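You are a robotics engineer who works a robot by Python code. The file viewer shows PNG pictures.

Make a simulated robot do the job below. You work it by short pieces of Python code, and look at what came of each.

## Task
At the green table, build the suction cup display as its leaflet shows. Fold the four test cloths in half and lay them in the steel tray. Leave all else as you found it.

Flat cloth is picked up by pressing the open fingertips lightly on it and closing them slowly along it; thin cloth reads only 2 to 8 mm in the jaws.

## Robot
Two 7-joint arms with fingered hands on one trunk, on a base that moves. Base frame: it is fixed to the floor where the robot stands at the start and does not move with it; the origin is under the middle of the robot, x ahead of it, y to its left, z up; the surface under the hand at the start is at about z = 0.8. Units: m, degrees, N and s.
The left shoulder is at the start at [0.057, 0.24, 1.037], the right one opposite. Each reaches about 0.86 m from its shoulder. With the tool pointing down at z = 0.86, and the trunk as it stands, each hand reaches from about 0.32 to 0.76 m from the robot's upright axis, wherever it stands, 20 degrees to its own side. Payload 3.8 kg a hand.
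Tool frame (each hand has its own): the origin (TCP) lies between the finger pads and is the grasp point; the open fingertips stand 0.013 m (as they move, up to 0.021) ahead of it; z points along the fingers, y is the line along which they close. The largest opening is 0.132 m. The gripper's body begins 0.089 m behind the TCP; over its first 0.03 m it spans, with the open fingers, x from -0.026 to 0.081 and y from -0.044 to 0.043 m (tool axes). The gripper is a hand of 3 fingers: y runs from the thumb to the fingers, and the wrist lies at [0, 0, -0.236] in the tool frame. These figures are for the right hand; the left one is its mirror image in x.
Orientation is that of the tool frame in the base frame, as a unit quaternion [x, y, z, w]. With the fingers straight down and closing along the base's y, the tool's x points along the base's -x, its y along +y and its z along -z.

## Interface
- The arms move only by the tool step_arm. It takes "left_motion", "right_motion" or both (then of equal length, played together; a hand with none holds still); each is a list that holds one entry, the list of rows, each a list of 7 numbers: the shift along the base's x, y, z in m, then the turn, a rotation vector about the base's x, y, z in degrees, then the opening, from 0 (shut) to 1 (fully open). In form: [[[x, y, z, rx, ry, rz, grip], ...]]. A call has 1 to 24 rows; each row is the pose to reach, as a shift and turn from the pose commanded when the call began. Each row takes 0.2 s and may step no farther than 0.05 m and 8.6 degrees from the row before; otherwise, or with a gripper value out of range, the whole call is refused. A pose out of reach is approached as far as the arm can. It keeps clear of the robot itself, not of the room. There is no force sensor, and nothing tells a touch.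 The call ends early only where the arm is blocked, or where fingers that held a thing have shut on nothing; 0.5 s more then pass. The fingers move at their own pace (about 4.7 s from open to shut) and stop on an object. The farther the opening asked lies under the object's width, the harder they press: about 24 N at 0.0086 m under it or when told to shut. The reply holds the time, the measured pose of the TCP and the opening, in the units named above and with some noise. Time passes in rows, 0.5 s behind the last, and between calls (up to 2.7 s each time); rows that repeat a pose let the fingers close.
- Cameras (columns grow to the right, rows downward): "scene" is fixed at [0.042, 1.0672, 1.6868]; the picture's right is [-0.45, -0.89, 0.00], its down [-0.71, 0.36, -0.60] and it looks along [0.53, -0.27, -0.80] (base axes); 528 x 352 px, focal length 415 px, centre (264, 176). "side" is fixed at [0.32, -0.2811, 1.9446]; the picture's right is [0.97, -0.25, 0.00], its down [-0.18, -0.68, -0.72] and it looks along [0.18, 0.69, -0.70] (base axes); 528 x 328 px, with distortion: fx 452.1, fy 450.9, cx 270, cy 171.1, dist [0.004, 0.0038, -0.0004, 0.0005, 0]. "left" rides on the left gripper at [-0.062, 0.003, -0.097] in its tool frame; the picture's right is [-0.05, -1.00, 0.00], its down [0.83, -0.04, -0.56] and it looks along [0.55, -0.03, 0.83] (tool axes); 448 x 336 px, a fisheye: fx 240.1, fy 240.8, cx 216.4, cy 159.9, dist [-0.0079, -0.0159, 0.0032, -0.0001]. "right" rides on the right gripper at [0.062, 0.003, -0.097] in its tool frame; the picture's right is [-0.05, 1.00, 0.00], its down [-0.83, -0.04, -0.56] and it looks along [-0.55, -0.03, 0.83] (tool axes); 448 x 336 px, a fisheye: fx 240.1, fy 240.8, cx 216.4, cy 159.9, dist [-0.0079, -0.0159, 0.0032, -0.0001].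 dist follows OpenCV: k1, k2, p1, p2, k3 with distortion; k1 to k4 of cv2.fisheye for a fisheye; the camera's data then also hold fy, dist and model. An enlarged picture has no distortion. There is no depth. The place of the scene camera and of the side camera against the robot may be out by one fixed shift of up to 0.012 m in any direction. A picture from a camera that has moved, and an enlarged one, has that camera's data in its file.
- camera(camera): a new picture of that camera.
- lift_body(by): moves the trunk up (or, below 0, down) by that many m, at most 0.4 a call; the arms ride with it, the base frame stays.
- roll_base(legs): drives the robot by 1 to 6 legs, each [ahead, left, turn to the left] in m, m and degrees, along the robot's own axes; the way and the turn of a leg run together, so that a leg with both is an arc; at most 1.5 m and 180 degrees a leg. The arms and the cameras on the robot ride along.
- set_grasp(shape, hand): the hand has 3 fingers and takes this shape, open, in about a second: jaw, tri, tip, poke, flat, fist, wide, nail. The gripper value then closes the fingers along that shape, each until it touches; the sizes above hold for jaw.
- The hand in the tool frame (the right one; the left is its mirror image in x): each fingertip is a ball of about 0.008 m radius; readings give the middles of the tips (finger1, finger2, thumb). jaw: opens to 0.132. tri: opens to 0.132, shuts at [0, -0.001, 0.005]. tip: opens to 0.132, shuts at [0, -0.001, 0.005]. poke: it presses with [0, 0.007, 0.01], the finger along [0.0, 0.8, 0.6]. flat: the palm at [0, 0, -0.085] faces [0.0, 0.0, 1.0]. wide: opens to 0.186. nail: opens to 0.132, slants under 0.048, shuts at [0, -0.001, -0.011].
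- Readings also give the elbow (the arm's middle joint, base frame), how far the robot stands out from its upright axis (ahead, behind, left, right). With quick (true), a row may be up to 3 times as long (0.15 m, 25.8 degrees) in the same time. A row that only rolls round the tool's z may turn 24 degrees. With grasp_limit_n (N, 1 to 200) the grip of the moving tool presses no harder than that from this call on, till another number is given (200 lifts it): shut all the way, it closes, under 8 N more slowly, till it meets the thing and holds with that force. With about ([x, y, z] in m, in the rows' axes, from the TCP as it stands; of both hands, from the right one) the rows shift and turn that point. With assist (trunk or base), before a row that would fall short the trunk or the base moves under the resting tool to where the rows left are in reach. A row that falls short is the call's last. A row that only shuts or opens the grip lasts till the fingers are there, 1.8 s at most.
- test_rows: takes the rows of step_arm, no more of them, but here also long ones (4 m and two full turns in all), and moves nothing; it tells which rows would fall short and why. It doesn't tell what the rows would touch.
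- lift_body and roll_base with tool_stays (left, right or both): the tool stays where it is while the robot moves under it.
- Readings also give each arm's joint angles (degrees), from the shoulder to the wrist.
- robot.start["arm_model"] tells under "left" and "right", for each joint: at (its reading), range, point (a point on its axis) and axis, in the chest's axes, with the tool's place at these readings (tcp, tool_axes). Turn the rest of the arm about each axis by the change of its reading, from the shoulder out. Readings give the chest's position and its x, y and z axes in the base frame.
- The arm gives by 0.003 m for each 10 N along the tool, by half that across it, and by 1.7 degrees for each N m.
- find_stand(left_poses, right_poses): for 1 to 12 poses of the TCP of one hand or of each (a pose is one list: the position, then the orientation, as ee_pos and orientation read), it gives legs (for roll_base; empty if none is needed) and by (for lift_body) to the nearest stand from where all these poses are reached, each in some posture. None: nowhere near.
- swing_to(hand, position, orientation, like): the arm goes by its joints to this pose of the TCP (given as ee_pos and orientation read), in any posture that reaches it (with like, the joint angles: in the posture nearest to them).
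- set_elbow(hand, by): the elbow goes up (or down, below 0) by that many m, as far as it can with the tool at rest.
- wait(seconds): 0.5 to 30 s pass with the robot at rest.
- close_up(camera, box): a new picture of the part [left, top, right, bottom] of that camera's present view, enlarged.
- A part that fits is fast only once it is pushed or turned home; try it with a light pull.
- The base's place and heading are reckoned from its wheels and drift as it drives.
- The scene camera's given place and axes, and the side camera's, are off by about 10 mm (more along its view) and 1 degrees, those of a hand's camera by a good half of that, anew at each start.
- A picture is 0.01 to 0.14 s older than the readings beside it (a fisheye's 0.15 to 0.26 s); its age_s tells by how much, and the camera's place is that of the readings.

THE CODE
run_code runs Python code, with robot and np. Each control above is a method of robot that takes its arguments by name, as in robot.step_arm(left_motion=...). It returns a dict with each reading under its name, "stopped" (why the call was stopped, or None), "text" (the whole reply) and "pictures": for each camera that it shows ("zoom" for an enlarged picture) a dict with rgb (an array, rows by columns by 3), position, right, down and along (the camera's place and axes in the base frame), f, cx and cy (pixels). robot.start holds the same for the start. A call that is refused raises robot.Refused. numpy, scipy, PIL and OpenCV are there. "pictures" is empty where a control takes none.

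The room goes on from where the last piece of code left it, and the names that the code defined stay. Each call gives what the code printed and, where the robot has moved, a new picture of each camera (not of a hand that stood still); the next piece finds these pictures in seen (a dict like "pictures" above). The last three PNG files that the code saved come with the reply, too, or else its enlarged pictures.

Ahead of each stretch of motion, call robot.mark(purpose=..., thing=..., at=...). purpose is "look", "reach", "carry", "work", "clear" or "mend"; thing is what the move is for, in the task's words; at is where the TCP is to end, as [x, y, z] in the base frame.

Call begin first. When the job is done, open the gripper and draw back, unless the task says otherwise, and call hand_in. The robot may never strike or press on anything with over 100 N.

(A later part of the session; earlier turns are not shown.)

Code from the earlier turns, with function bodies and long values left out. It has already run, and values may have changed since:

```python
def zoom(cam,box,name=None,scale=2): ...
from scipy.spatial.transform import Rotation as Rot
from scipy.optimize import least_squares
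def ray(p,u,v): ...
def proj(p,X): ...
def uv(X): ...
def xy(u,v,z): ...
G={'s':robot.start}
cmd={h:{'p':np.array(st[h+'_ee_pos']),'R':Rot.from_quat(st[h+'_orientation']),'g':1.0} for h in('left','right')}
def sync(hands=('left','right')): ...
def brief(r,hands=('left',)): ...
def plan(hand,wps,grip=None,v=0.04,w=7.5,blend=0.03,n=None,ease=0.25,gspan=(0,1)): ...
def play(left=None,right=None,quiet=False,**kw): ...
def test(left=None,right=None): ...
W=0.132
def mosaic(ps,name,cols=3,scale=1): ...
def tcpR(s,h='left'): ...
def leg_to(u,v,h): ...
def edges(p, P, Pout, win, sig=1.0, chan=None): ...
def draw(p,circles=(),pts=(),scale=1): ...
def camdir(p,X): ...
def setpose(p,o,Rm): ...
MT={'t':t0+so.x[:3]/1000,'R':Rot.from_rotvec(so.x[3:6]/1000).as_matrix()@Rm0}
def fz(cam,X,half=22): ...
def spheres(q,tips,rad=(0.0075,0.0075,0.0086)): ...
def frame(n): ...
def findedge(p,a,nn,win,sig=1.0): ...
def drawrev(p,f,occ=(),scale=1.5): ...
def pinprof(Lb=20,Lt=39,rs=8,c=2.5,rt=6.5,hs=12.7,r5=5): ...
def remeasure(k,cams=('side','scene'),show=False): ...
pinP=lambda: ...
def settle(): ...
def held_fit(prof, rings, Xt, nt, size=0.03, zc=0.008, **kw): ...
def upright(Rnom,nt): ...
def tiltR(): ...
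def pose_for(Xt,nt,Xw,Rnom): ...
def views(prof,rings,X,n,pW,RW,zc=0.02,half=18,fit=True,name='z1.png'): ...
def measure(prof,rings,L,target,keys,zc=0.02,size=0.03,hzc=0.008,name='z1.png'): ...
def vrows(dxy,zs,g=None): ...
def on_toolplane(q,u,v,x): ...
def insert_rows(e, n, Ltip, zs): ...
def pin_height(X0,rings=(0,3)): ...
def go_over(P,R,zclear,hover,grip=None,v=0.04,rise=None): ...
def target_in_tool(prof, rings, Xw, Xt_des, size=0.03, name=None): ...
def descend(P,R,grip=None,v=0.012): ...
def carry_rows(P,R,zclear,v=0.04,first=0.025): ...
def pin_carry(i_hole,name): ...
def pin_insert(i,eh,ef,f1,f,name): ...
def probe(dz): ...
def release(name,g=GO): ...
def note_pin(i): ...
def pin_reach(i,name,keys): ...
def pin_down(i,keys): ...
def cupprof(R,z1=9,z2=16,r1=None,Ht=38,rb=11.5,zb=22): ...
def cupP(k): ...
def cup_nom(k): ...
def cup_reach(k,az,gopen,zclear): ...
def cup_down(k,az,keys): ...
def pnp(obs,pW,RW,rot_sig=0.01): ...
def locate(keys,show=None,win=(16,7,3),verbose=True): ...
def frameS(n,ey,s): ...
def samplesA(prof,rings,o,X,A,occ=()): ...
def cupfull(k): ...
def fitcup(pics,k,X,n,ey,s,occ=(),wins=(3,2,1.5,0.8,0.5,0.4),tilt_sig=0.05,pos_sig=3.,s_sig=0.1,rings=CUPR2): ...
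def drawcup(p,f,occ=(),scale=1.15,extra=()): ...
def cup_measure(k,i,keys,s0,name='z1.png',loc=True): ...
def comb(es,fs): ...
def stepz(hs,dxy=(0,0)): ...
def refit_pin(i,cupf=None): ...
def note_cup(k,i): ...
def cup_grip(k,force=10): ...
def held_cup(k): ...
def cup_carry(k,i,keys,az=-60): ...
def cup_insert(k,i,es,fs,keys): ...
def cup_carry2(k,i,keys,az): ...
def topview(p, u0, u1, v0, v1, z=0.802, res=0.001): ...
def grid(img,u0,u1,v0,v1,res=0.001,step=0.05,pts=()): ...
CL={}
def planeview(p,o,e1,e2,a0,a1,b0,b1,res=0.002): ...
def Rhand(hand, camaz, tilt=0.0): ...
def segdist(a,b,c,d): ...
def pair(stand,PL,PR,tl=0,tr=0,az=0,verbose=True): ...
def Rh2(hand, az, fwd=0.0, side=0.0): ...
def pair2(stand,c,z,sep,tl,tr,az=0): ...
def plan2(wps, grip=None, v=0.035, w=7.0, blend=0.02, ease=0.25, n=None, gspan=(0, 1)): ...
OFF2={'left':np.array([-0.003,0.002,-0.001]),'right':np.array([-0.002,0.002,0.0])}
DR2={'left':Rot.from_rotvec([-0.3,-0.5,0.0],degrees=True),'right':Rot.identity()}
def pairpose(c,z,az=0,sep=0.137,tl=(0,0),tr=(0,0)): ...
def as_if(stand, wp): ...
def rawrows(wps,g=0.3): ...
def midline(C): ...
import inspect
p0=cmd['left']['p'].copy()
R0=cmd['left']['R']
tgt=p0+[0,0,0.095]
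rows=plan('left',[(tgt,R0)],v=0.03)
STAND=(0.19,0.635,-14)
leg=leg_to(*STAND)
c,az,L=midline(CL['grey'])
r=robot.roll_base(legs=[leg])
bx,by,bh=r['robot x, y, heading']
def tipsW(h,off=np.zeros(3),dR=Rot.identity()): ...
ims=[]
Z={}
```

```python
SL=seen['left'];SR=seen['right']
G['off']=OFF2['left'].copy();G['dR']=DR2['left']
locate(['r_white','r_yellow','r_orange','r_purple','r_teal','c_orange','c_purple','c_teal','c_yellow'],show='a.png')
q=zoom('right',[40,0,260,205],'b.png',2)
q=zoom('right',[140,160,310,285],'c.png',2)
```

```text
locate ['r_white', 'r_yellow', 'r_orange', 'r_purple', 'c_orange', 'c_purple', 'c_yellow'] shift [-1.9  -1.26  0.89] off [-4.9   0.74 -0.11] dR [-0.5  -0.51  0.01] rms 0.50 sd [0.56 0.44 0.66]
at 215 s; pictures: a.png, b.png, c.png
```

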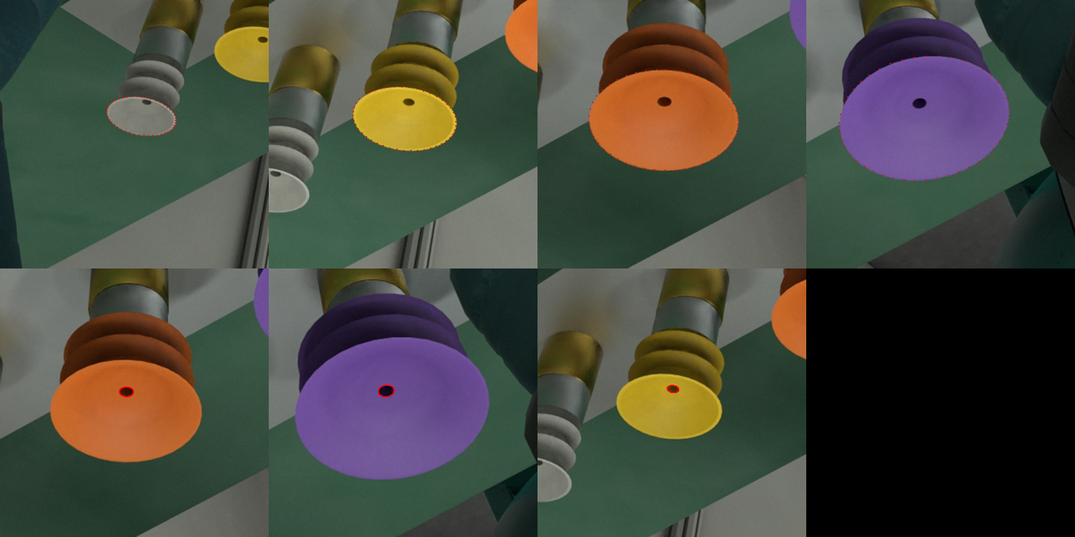

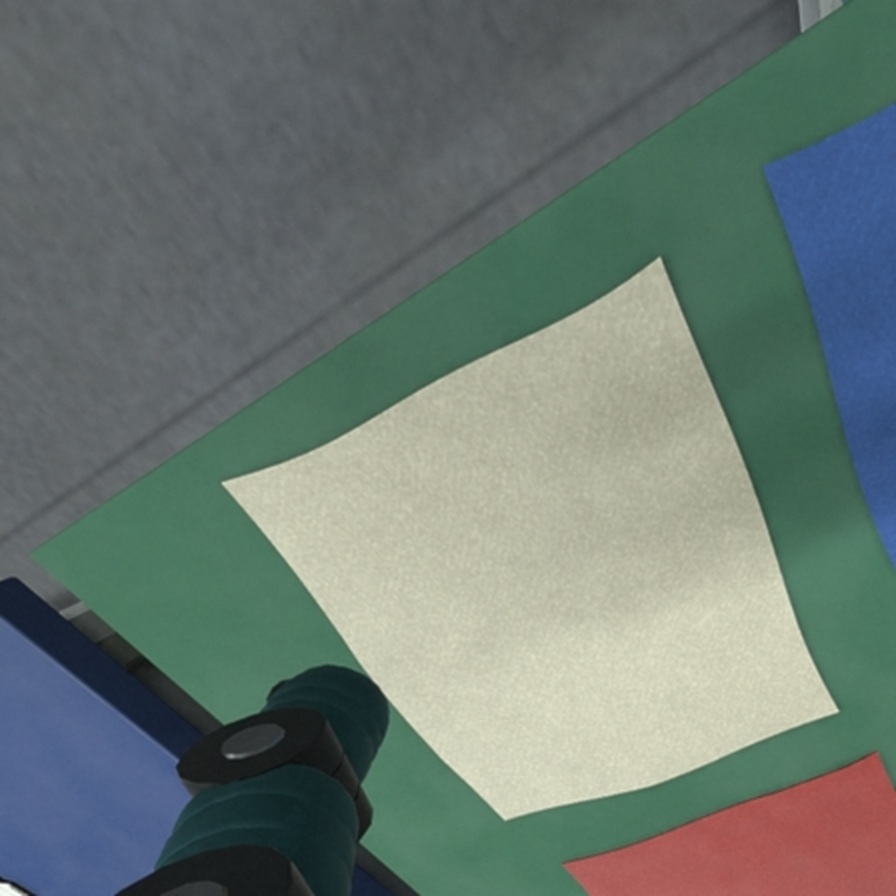

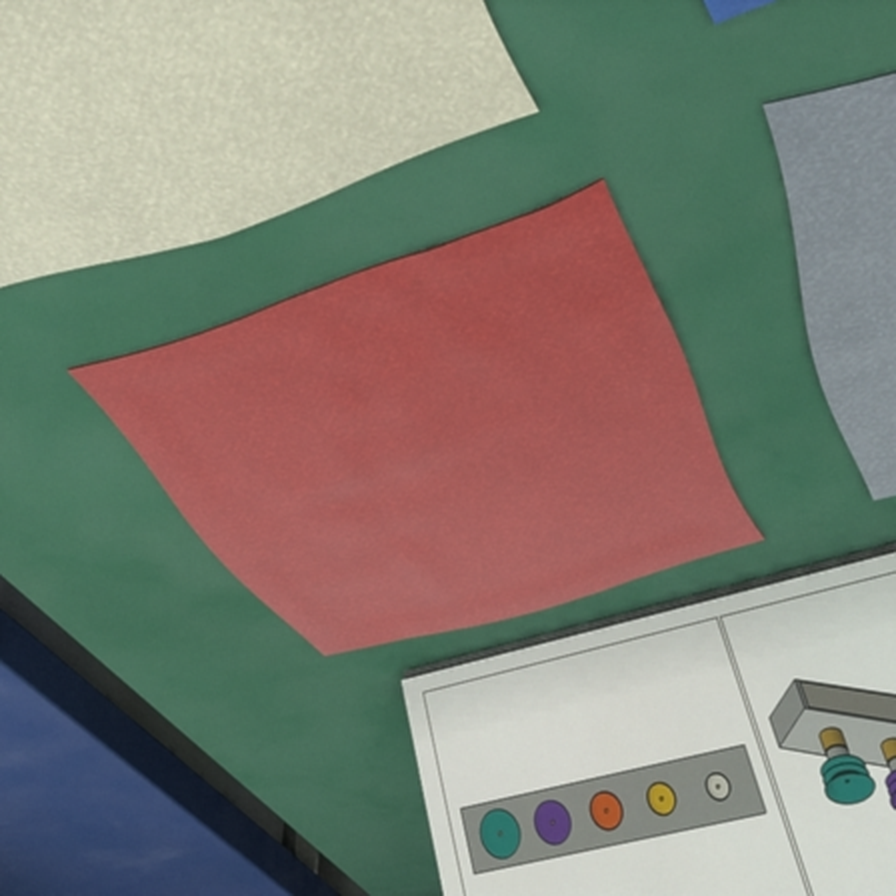

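```python
OFF2['left']=np.array([-0.005,0.001,-0.0003]);OFF2['right']=np.array([-0.006,0.002,-0.002])
DR2['left']=Rot.from_rotvec([-0.4,-0.5,0],degrees=True)
c,az,L=midline(CL['grey'])
wp1=pairpose(c+[-0.01,0],0.885,az);wp2=pairpose(c,0.848,az)
G0=0.045/W
rows=plan2([wp1,wp2],grip=G0,v=0.03,n=17,gspan=(0,0.95))
print(len(rows['left']),test(**rows))
print(np.round(rows['left'],3)[[0,5,10,-1]],np.round(rows['right'],3)[[0,5,10,-1]])
```

```text
17 True
[[ 0.002 -0.002 -0.001 -0.003  0.005  0.428  0.462]
 [ 0.073 -0.059 -0.03  -0.093  0.169 14.088  0.422]
 [ 0.167 -0.136 -0.07  -0.213  0.386 32.265  0.382]
 [ 0.224 -0.172 -0.127 -0.274  0.496 41.447  0.341]] [[ 0.001  0.002 -0.001  0.001  0.     0.208  0.959]
 [ 0.047  0.062 -0.032  0.039  0.003  6.864  0.755]
 [ 0.107  0.142 -0.072  0.089  0.008 15.721  0.551]
 [ 0.147  0.185 -0.13   0.115  0.01  20.195  0.341]]
at 215 s; pictures: scene, side
```

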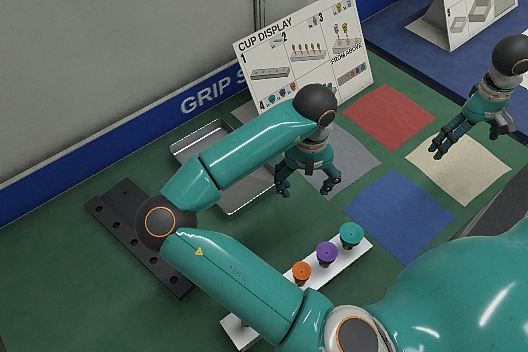

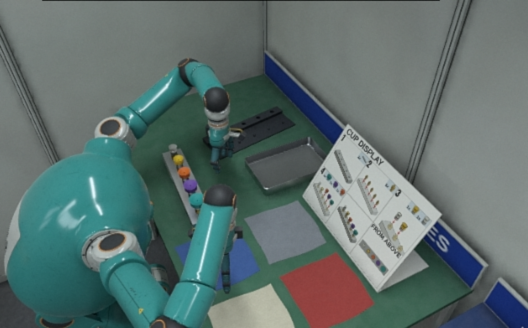

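```python
robot.mark(purpose='reach',thing='grey test cloth',at=[float(x) for x in wp2[0]])
r=play(**rows,grasp_limit_n=200)
def showtips(name='a.png',half=36):
    ims=[]
    for h in('left','right'):
        T=tipsW(h,OFF2[h],DR2[h])
        for cam in('scene','side'):
            q=fz(cam,T.mean(0),half if cam=='scene' else half*0.8);Z[h,cam]=q
            ims.append(draw(q,spheres(q,T)))
    mosaic(ims,name,2,1.3)
showtips()
```

```text
t 218.6 stopped None | left p [0.6707 0.5996 0.8487] (cmd [0.6707 0.5995 0.8483]) z-axis [-0.005  0.008 -1.   ] w 0.0444 q [128  14 -76  32 -86  94 -35] elbow(uv) [0.61 0.67 1.07] | right p [0.5365 0.5752 0.8499] (cmd [0.5367 0.575  0.85  ]) z-axis [-0.002 -0.002 -1.   ] w 0.0441 q [117  55 -72 104  97 -93 -25] elbow(uv) [0.49 0.19 1.07] | base [0.0401, 0.6576, -0.1] chest [0.0897, 0.6597, 1.0313]
at 219 s; pictures: scene, right, left, side, a.png
```

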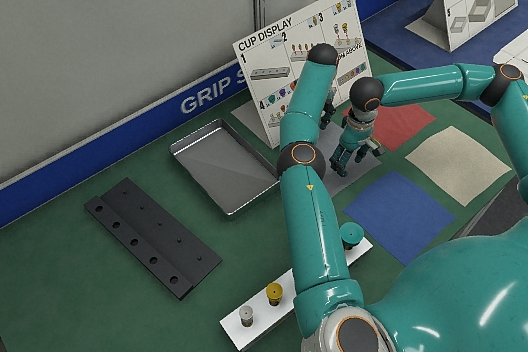

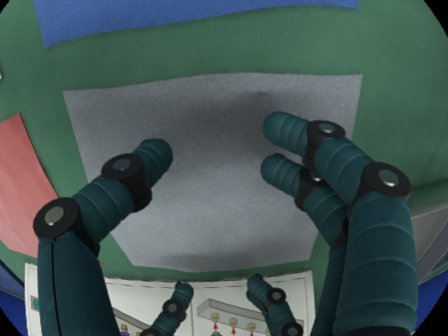

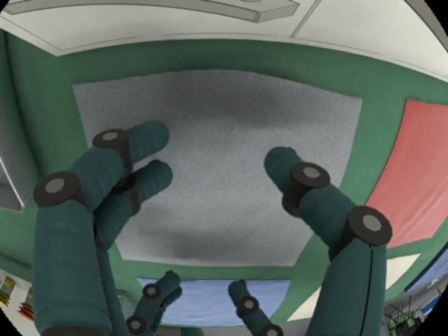

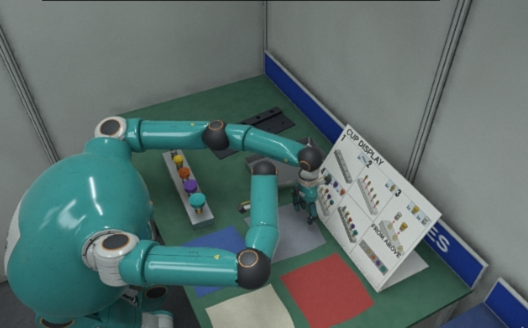

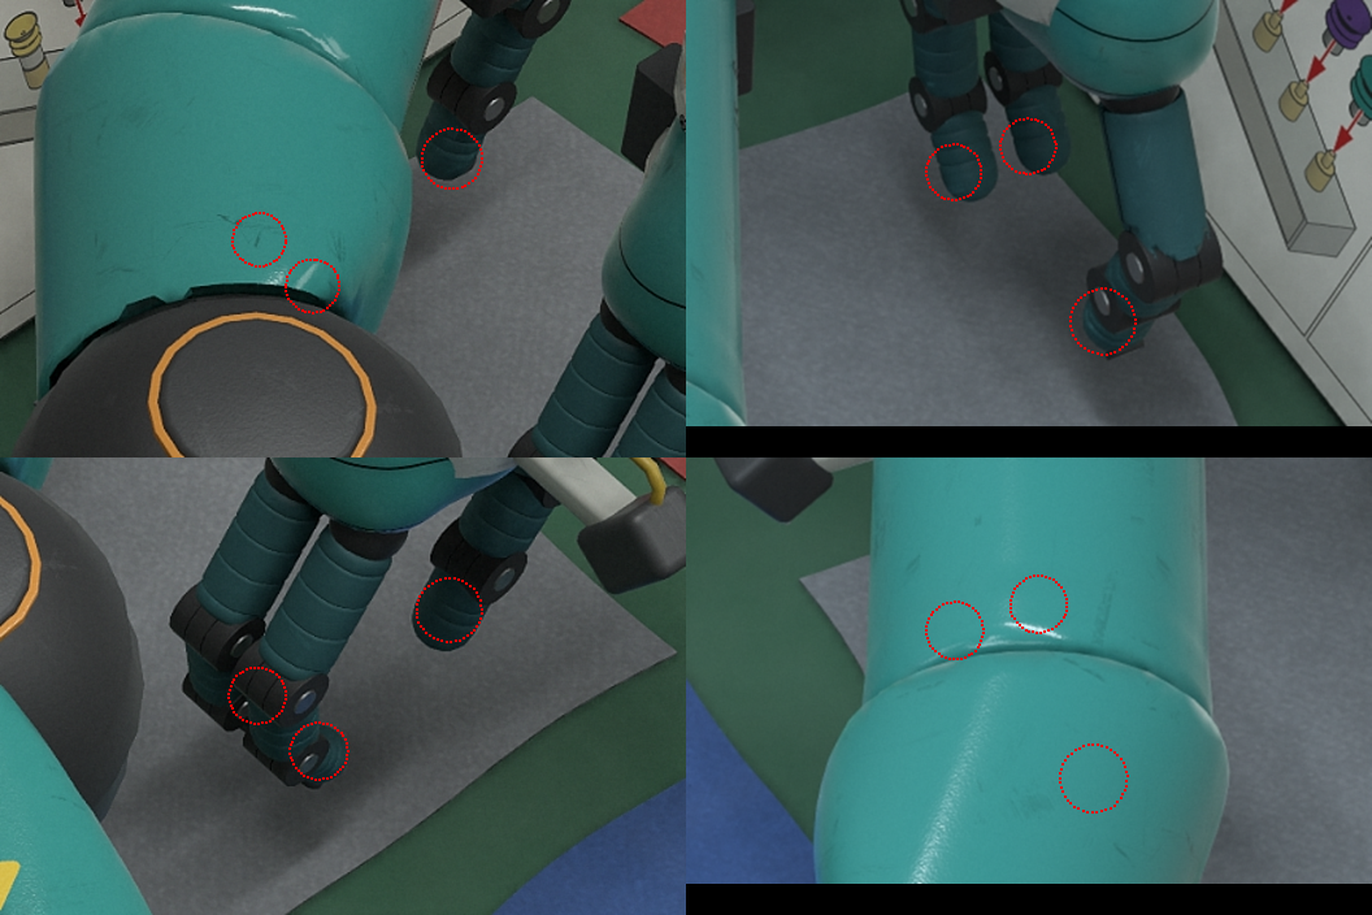

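```python
SL=seen['left'];SR=seen['right']
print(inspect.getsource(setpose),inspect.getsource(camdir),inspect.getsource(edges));print(MT)
def mount_of(pic,h):
    p,R=tcpR(G['s'],h);Rc=np.array([pic['right'],pic['down'],pic['along']]).T
    return {'t':R.inv().apply(np.array(pic['position'])-p),'R':R.as_matrix().T@Rc}
print(mount_of(SL,'left'),mount_of(SR,'right'))
MTS={'left':MT,'right':mount_of(SR,'right')}
def poseW(h):
    p,R=tcpR(G['s'],h);return p+OFF2[h],DR2[h]*R
def hcam(h,pic,pose=None):
    pW,RW=pose or poseW(h);M=MTS[h];return setpose(pic,pW+RW.apply(M['t']),RW.as_matrix()@M['R'])
def hz(h,X,half=28,pose=None):
    full=hcam(h,{'left':SL,'right':SR}[h],pose);u,v=proj(full,X)[0]
    u=np.clip(u,half,448-half);v=np.clip(v,half,336-half)
    return hcam(h,zoom(h,[float(u-half),float(v-half),float(u+half),float(v+half)]),pose)
Cg=[xy(a,b,0.802) for a,b in CL['grey']]
ZZ={}
ims=[]
for h in('left','right'):
    for i,X in enumerate(Cg):
        q=hz(h,X);ZZ[h,i]=q;ims.append(draw(q,pts=[X]))
print(ims[0].shape)
mosaic(ims,'a.png',4,0.8)
```

```text
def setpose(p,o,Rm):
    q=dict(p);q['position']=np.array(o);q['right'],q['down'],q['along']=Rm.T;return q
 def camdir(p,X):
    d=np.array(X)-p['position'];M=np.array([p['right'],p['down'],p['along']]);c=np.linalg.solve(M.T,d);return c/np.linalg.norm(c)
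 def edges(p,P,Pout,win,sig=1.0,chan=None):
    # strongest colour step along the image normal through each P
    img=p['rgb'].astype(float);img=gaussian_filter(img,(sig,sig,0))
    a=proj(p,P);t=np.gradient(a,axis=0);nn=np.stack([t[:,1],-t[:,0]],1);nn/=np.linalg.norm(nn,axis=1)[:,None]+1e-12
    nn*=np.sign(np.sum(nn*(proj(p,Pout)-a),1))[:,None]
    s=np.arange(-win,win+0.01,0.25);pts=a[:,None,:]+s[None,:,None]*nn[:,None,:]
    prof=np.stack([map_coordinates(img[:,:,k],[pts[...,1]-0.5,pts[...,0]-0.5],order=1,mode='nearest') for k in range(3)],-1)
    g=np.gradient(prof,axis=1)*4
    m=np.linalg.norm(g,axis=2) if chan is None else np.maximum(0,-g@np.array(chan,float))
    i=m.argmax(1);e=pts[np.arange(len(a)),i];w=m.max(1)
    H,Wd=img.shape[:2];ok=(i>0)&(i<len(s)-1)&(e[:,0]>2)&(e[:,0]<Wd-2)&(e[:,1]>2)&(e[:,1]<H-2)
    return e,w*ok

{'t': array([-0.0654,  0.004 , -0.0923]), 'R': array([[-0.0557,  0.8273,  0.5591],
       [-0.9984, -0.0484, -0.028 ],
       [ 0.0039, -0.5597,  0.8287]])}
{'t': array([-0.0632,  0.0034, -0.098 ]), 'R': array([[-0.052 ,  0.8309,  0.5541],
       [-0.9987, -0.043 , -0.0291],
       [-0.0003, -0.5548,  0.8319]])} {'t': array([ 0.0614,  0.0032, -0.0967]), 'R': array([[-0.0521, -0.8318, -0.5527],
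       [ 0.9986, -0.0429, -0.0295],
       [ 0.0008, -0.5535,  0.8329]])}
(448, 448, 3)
at 219 s; pictures: a.png
```

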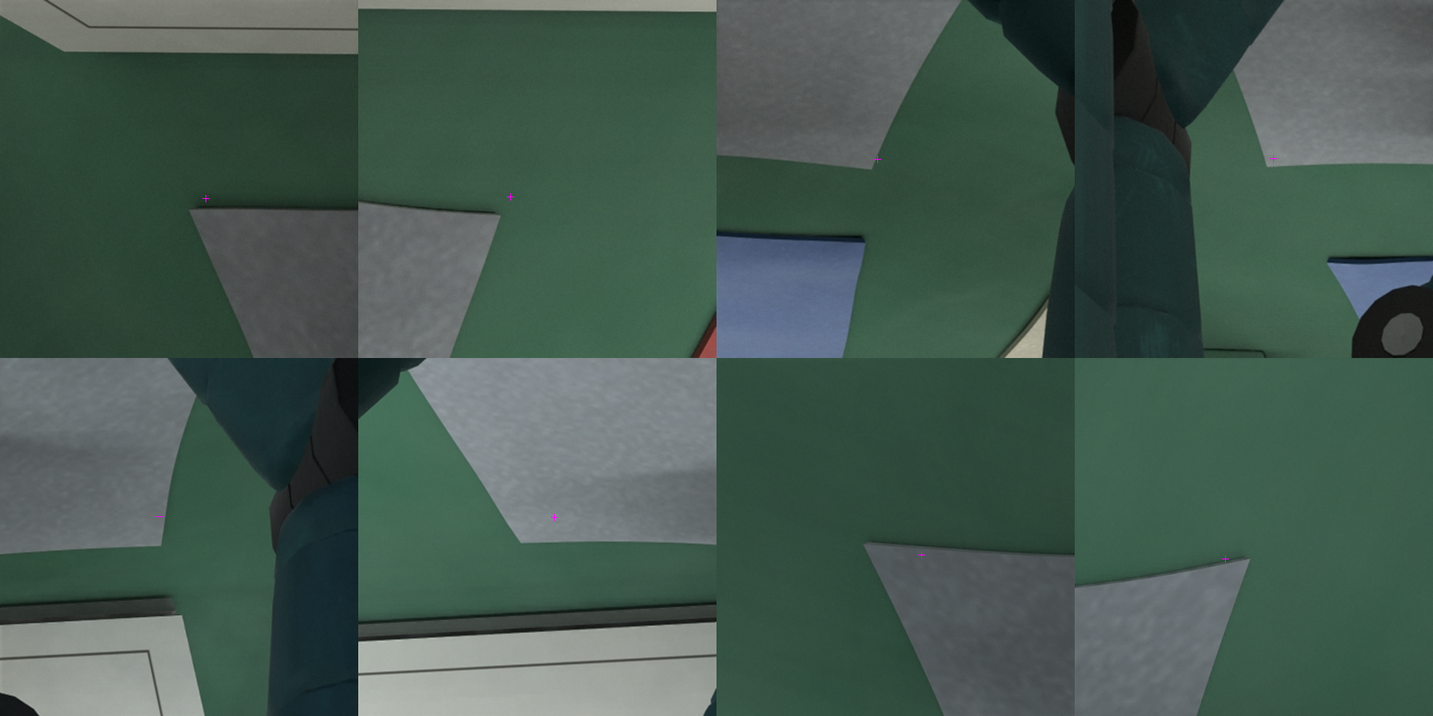

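```python
px={('left',0):(237.5,261.3),('left',1):(177,267.5),('left',2):(193.4,211.3),('left',3):(239.8,208.1),('right',0):(201.3,233.9),('right',1):(203.3,230.1),('right',2):(184,230.8),('right',3):(218.5,250.8)}
def pnp2(h,obs,pose,rot_sig=0.01):
    pW,RW=pose;M=MTS[h]
    def f(x):
        R=Rot.from_rotvec(x[3:]/1000)*RW;o=pW+x[:3]/1000+R.apply(M['t']);Rc=R.as_matrix()@M['R'];r=[]
        for X,d,sg in obs:
            v=Rc.T@(X-o);r+=list((v/np.linalg.norm(v)-d)/sg)
        return np.r_[r,x[3:]/1000/rot_sig,x[:3]/8]
    s=least_squares(f,np.zeros(6));cov=np.linalg.inv(s.jac.T@s.jac)
    print(h,'shift(uv)',uv(s.x[:3]).round(2),'rot deg',np.degrees(s.x[3:]/1000).round(2),'rms',np.sqrt(np.mean(s.fun[:-6]**2)).round(2),'sd',np.sqrt(np.diag(cov))[:3].round(2))
    return pW+s.x[:3]/1000,Rot.from_rotvec(s.x[3:]/1000)*RW
PO={}
for h in('left','right'):
    obs=[]
    for i,X in enumerate(Cg):
        q=ZZ[h,i];o,d=ray(q,*px[h,i]);obs.append((X,camdir(q,o+d),0.002))
    PO[h]=pnp2(h,obs,poseW(h),0.02)
ims=[]
for h in('left','right'):
    o='right' if h=='left' else 'left'
    T=PO[o][0]+PO[o][1].apply(np.array(G['s'][o+'_fingertips']))
    q=hz(h,T.mean(0),55,PO[h]);Z['x',h]=q;ims.append(draw(q,spheres(q,T)))
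for h in('left','right'):
    T=PO[h][0]+PO[h][1].apply(np.array(G['s'][h+'_fingertips']))
    q=hz(h,T.mean(0),90,PO[h]);Z['o',h]=q;ims.append(draw(q,spheres(q,T)))
mosaic(ims,'a.png',2,1.4)
```

```text
left shift(uv) [ 1.8  -2.05 -1.66] rot deg [0.11 0.19 0.08] rms 0.62 sd [0.31 0.66 0.37]
right shift(uv) [ 3.04  1.77 -8.48] rot deg [ 0.12 -0.12  0.62] rms 0.64 sd [0.29 0.6  0.35]
at 219 s; pictures: a.png
```

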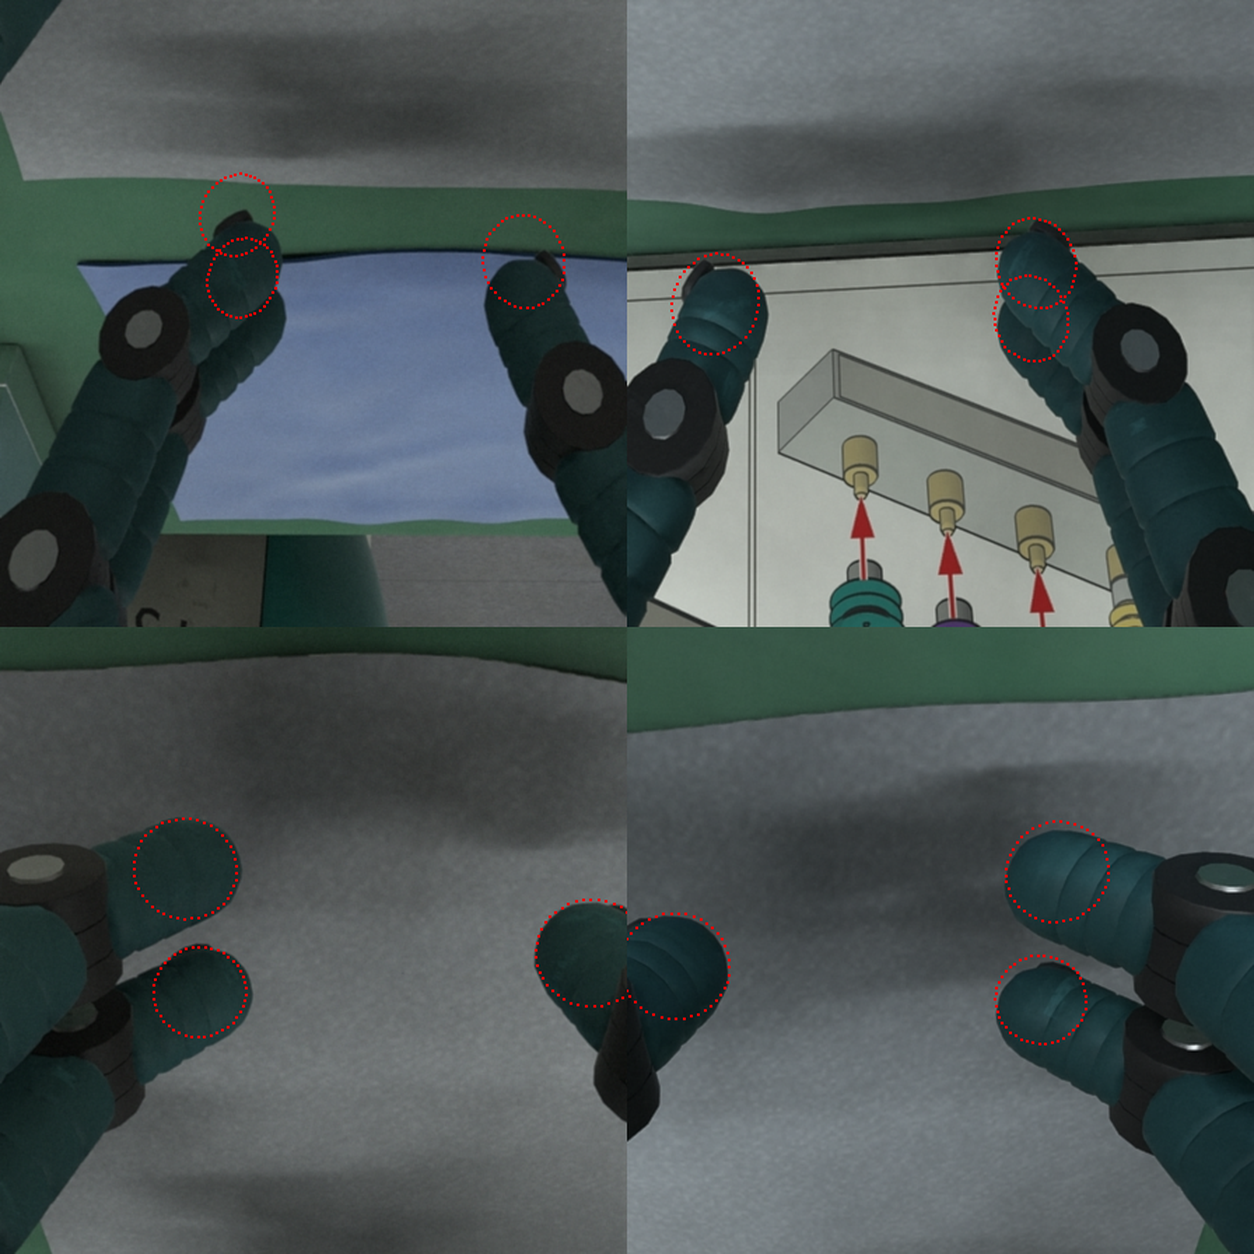

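```python
print(G['s']['left_fingertips'],G['s']['right_fingertips'])
offR=OFF2['right']+xy(-0.0017,0.0008,-0.0015)
TR_=tipsW('right',offR,DR2['right']);TL_=PO['left'][0]+PO['left'][1].apply(np.array(G['s']['left_fingertips']))
ims=[]
for T in(TR_[1],TR_[2]):
    q=hz('left',T,22,PO['left']);ims.append(draw(q,spheres(q,TR_)))
for T in(TR_[0],TR_[2]):
    q=fz('scene',T,14);ims.append(draw(q,spheres(q,TR_)))
for T in(TR_[0],TR_[2]):
    q=hz('right',T,40,PO['right']);ims.append(draw(q,spheres(q,TR_)))
for T in(TL_[1],TL_[2]):
    q=hz('right',T,22,PO['right']);ims.append(draw(q,spheres(q,TL_)))
mosaic(ims,'a.png',4,0.75)
```

```text
[[-0.0111, 0.0314, 0.0057], [0.0118, 0.0311, 0.0051], [-0.0002, -0.0322, 0.0046]] [[0.0125, 0.0304, 0.0047], [-0.0115, 0.0301, 0.0054], [-0.0005, -0.03, 0.0036]]
at 219 s; pictures: a.png
```

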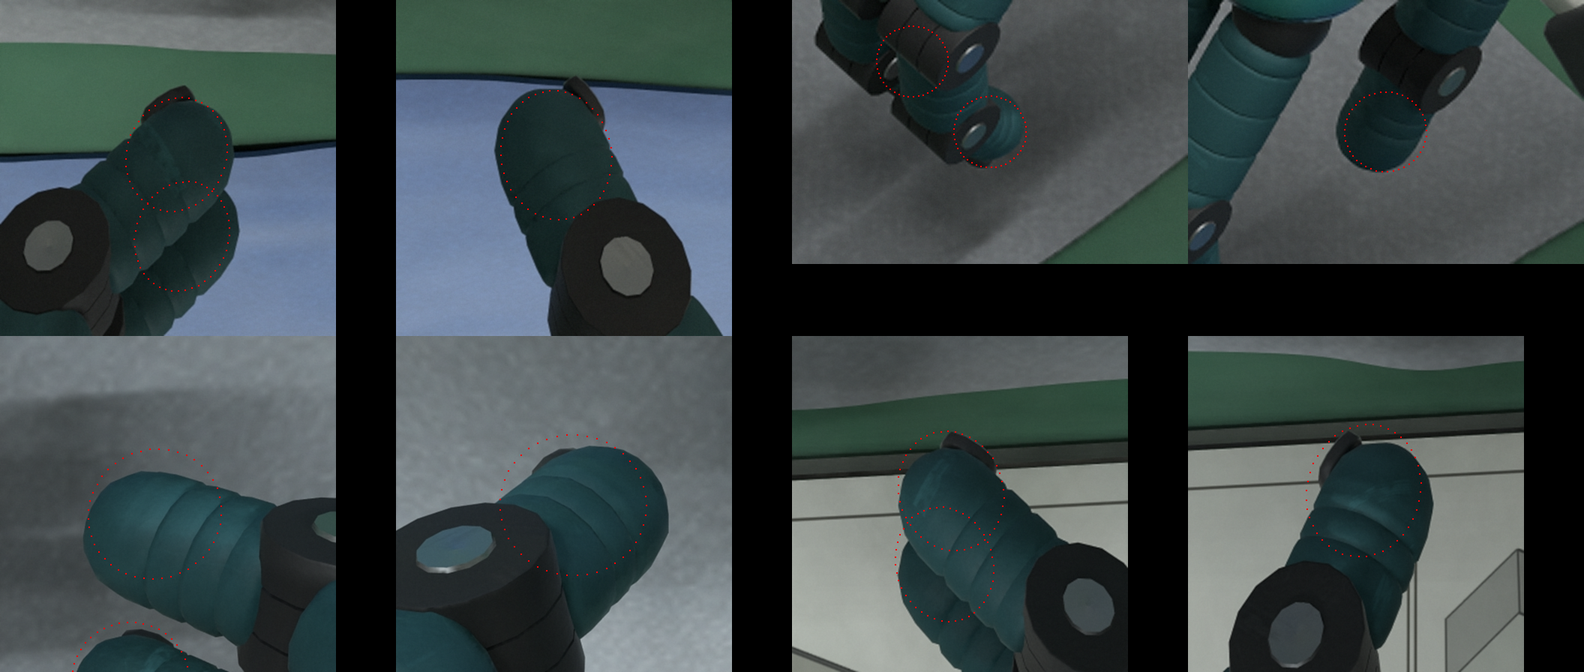

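```python
OFF2['right']=offR.copy();OFF2['left']=PO['left'][0]-np.array(G['s']['left_ee_pos'])
print(OFF2)
# local middle of the cloth across its width, from the outline
print(c,az)
wpA=pairpose(c,0.822,az);wpB=pairpose(c,0.8143,az)
r1=plan2([wpA],v=0.012,n=3,ease=0.2);r2=rawrows([pairpose(c,z,az) for z in(0.818,0.8155,0.8143)],g=G0)
rows={h:r1[h]+r2[h] for h in r1}
print(np.round(rows['left'],4),np.round(rows['right'],4))
robot.mark(purpose='reach',thing='grey test cloth',at=[float(x) for x in wpB[0]])
r=play(**rows)
def lag():
    for h in('left','right'): print(h,'lag mm',(uv(np.array(G['s'][h+'_ee_pos'])-cmd[h]['p'])*1000).round(2),'tips',np.round(np.array(G['s'][h+'_fingertips'])*1000,1).tolist(),'w',G['s'][h+'_width'])
lag()
```

```text
{'left': array([-0.0028, -0.0006, -0.002 ]), 'right': array([-0.0078,  0.0024, -0.0035])}
[0.7175 0.4343] -3.431971063390633
[[-0.0006  0.0005 -0.0071  0.     -0.     -0.      0.3409]
 [-0.0016  0.0011 -0.0172  0.     -0.     -0.      0.3409]
 [-0.0022  0.0016 -0.0243  0.     -0.     -0.      0.3409]
 [-0.0022  0.0016 -0.0283  0.     -0.     -0.      0.3409]
 [-0.0022  0.0016 -0.0308  0.     -0.     -0.      0.3409]
 [-0.0022  0.0016 -0.032   0.     -0.     -0.      0.3409]] [[ 0.0005 -0.0001 -0.0071  0.      0.     -0.      0.3409]
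 [ 0.0013 -0.0003 -0.0174  0.      0.     -0.      0.3409]
 [ 0.0018 -0.0004 -0.0245  0.      0.     -0.      0.3409]
 [ 0.0018 -0.0004 -0.0285  0.      0.     -0.      0.3409]
 [ 0.0018 -0.0004 -0.031   0.      0.     -0.      0.3409]
 [ 0.0018 -0.0004 -0.0322  0.      0.     -0.      0.3409]]
t 220.1 stopped None | left p [0.668  0.6016 0.8159] (cmd [0.6684 0.601  0.8163]) z-axis [-0.005  0.006 -1.   ] w 0.0444 q [124  15 -77  36 -87  91 -32] elbow(uv) [0.62 0.68 1.05] | right p [0.5384 0.5747 0.8178] (cmd [0.5385 0.5746 0.8178]) z-axis [-0.002 -0.004 -1.   ] w 0.0464 q [115  55 -74 104  94 -89 -25] elbow(uv) [0.49 0.19 1.06] | base [0.0401, 0.6576, -0.1] chest [0.0895, 0.6597, 1.0322]
left lag mm [-0.28  0.65 -0.36] tips [[-11.1, 31.4, 5.7], [11.8, 31.1, 5.1], [-0.2, -32.2, 4.6]] w 0.0444
right lag mm [-0.09  0.14  0.  ] tips [[12.5, 31.5, 4.5], [-11.9, 30.7, 5.3], [-0.6, -32.5, 3.9]] w 0.0464
at 220 s; pictures: scene, right, left, side
```

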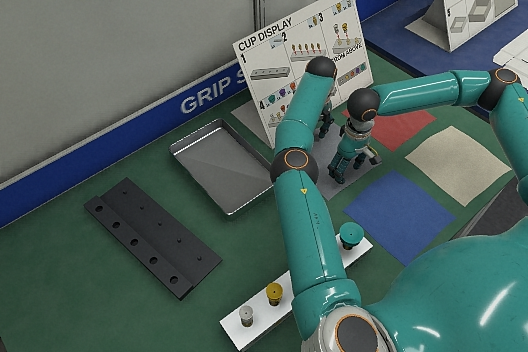

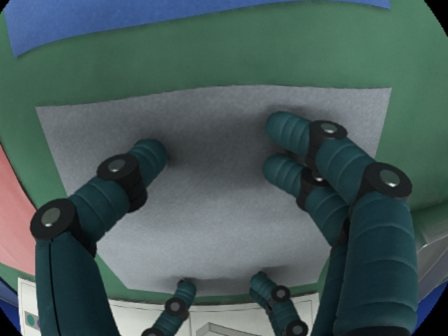

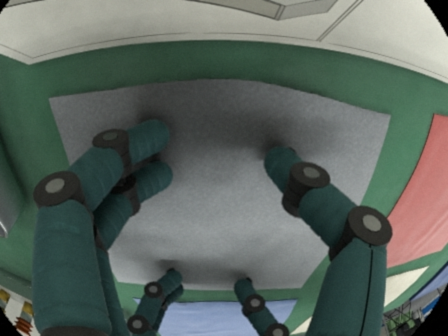

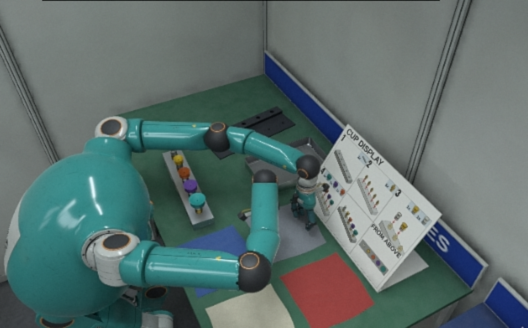

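```python
def crosslook(name='a.png',half=30):
    global SL,SR
    ims=[]
    for h,o in(('left','right'),('right','left')):
        T=tipsW(o,OFF2[o],DR2[o]);q=hz(h,T.mean(0),half+12);ims.append(q)
    mosaic(ims,name,2,1.7)
SL=seen['left'];SR=seen['right']
crosslook()
ims=[]
for h in('left','right'):
    T=tipsW(h,OFF2[h],DR2[h])
    cam='side' if h=='left' else 'scene'
    q=fz(cam,T.mean(0),22);ims.append(draw(q,spheres(q,T)))
mosaic(ims,'b.png',2,1.4)
```

```text
at 220 s; pictures: a.png, b.png
```

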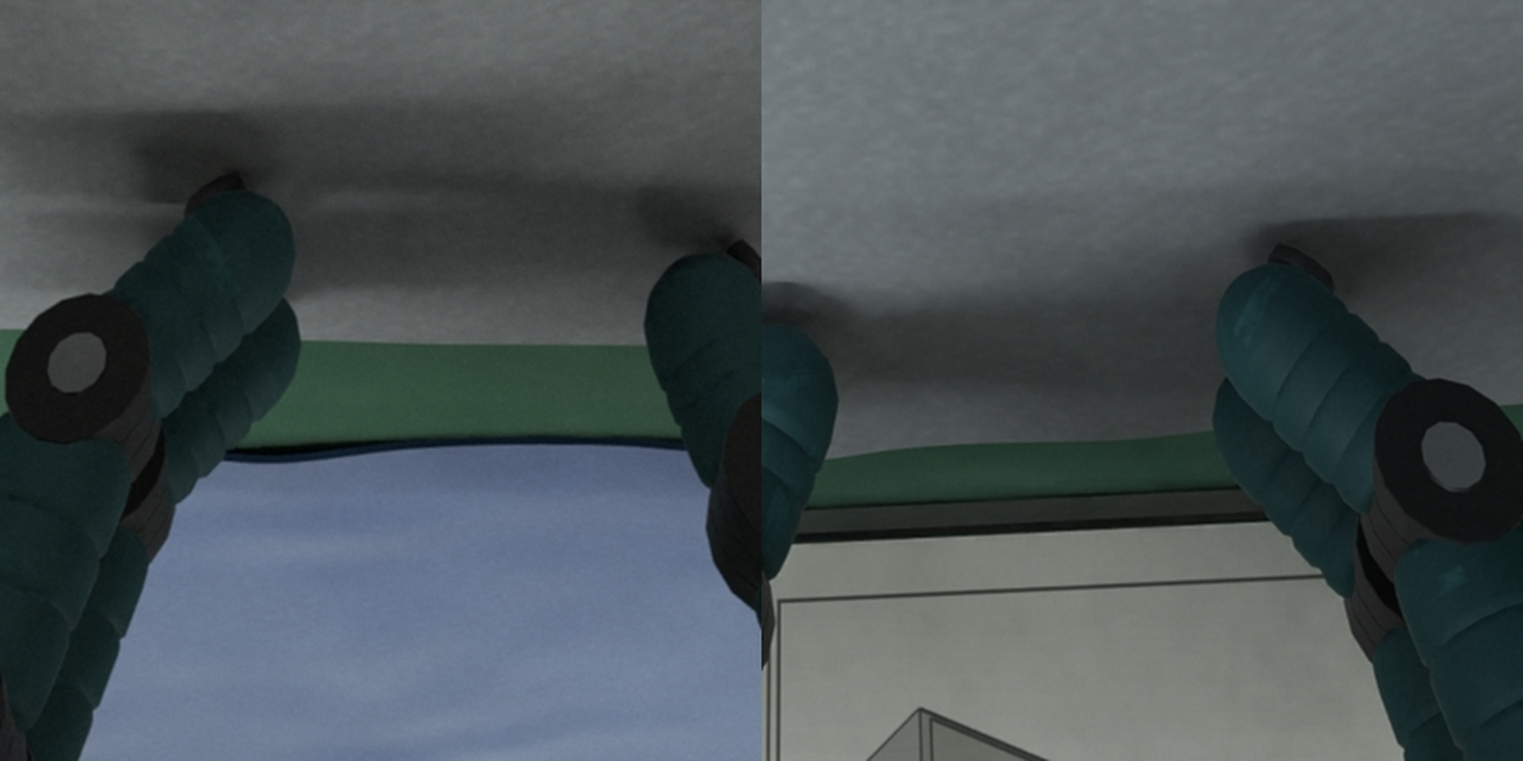

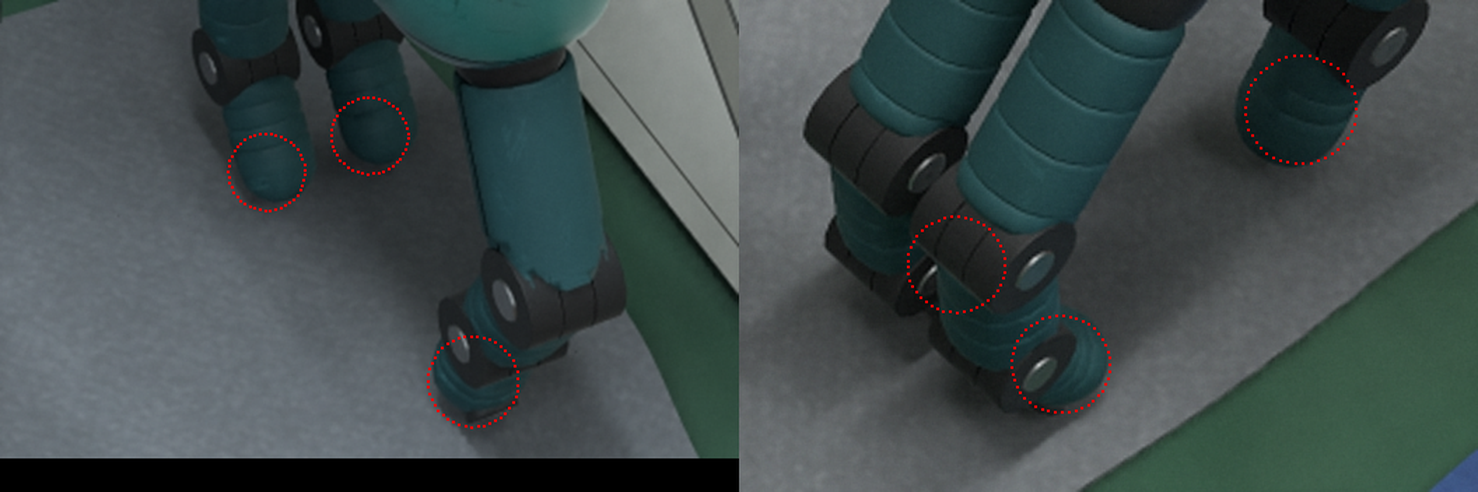

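```python
def down(dl,dr,n=2):
    return {'left':[[0,0,-dl*(i+1)/n,0,0,0,cmd['left']['g']] for i in range(n)],'right':[[0,0,-dr*(i+1)/n,0,0,0,cmd['right']['g']] for i in range(n)]}
r=play(**down(0.0028,0.0024));lag()
SL=None
crossl=lambda name='a.png': mosaic([hz(h,tipsW(o,OFF2[o],DR2[o]).mean(0),50) for h,o in(('left','right'),('right','left'))],name,2,1.7)
SL=r['pictures']['left'];SR=r['pictures']['right'];crossl()
```

```text
t 221.0 stopped None | left p [0.6681 0.6019 0.8146] (cmd [0.6684 0.601  0.8135]) z-axis [-0.003  0.008 -1.   ] w 0.0447 q [124  15 -78  36 -87  91 -32] elbow(uv) [0.62 0.68 1.05] | right p [0.5384 0.575  0.8173] (cmd [0.5385 0.5746 0.8154]) z-axis [-0.002 -0.    -1.   ] w 0.0467 q [115  55 -74 104  94 -89 -25] elbow(uv) [0.49 0.19 1.06] | base [0.0401, 0.6576, -0.1] chest [0.0892, 0.6597, 1.0323]
left lag mm [-0.12  0.92  1.14] tips [[-11.6, 30.9, 5.0], [11.8, 31.1, 5.1], [-0.2, -32.2, 4.6]] w 0.0447
right lag mm [-0.02  0.43  1.9 ] tips [[12.6, 29.9, 5.8], [-12.4, 29.3, 5.4], [-0.6, -32.5, 3.9]] w 0.0467
Traceback (most recent call last):
  File "code108", line 6, in <module>
    SL=r['pictures']['left'];SR=r['pictures']['right'];crossl()
       ~~~~~~~~~~~~~^^^^^^^^
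KeyError: 'left'
at 221 s; pictures: scene, side
```

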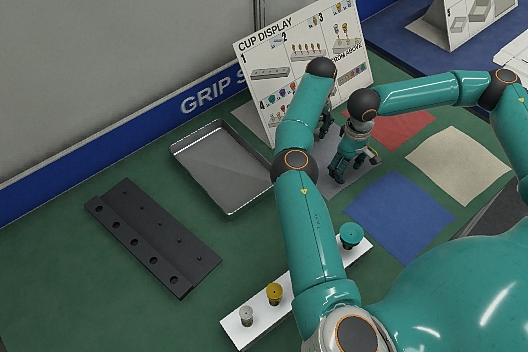

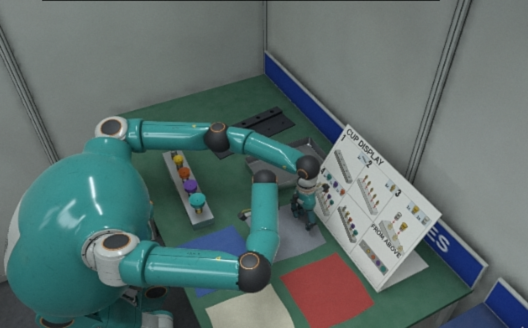

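```python
def closerows(n=11,tail=1):
    out={}
    for h in('left','right'):
        g=cmd[h]['g'];out[h]=[[0,0,0,0,0,0,float(g*(1-(i+1)/n))] for i in range(n)]+[[0,0,0,0,0,0,0.]]*tail
    return out
robot.mark(purpose='work',thing='grey test cloth (pinch its midline to fold it)',at=[float(x) for x in cmd['left']['p']])
r=play(**closerows(11,0));lag()
crossl()
```

```text
t 224.5 stopped None | left p [0.6684 0.6008 0.8152] (cmd [0.6684 0.601  0.8135]) z-axis [-0.003  0.006 -1.   ] w 0.0009 q [124  15 -77  35 -87  91 -33] elbow(uv) [0.62 0.67 1.05] | right p [0.5382 0.5748 0.817 ] (cmd [0.5385 0.5746 0.8154]) z-axis [-0.002 -0.    -1.   ] w 0.0017 q [115  55 -74 104  94 -89 -25] elbow(uv) [0.49 0.19 1.06] | base [0.0401, 0.6576, -0.1] chest [0.0892, 0.6597, 1.0323]
left lag mm [-0.08 -0.22  1.74] tips [[-12.0, 4.1, 1.8], [12.3, 1.5, 1.6], [-0.6, 0.5, 0.0]] w 0.0009
right lag mm [-0.26  0.28  1.6 ] tips [[12.0, 3.3, 1.4], [-12.1, 3.8, 2.7], [0.3, 1.4, -1.1]] w 0.0017
Traceback (most recent call last):
  File "code108", line 5, in <lambda>
    crossl=lambda name='a.png': mosaic([hz(h,tipsW(o,OFF2[o],DR2[o]).mean(0),50) for h,o in(('left','right'),('right','left'))],name,2,1.7)
                                        ~~^^^^^^^^^^^^^^^^^^^^^^^^^^^^^^^^^^^^^^
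  File "code103", line 13, in hz
    full=hcam(h,{'left':SL,'right':SR}[h],pose);u,v=proj(full,X)[0]
  File "code103", line 11, in hcam
    pW,RW=pose or poseW(h);M=MTS[h];return setpose(pic,pW+RW.apply(M['t']),RW.as_matrix()@M['R'])
                                           ~~~~~~~^^^^^^^^^^^^^^^^^^^^^^^^^^^^^^^^^^^^^^^^^^^^^^^
  File "code21", line 17, in setpose
    q=dict(p);q['position']=np.array(o);q['right'],q['down'],q['along']=Rm.T;return q
TypeError: 'NoneType' object is not iterable
at 225 s; pictures: scene, right, left, side
```

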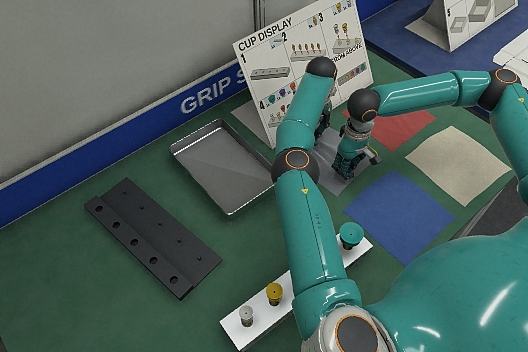

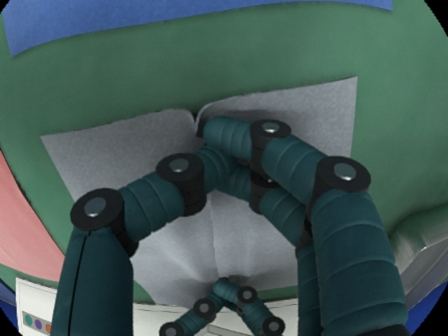

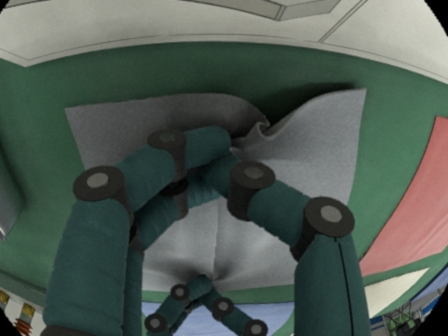

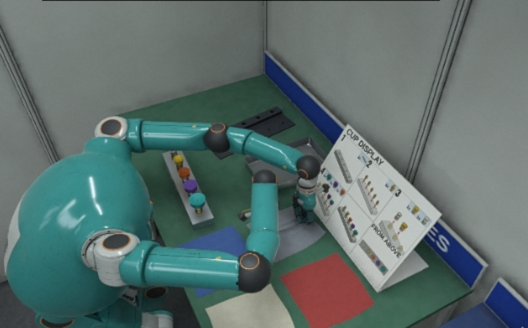

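```python
SL=seen['left'];SR=seen['right']
ims=[]
for h in('left','right'):
    ims.append(hz(h,poseW(h)[0]+[0,0,-0.01],75))
for h,o in(('right','left'),('left','right')):
    ims.append(hz(h,poseW(o)[0]+[0,0,-0.008],45))
mosaic(ims,'a.png',2,1.4)
mosaic([fz('side',xy(0.72,0.43,0.81),60),fz('scene',xy(0.72,0.43,0.81),60)],'b.png',2,1.4)
```

```text
at 225 s; pictures: a.png, b.png
```

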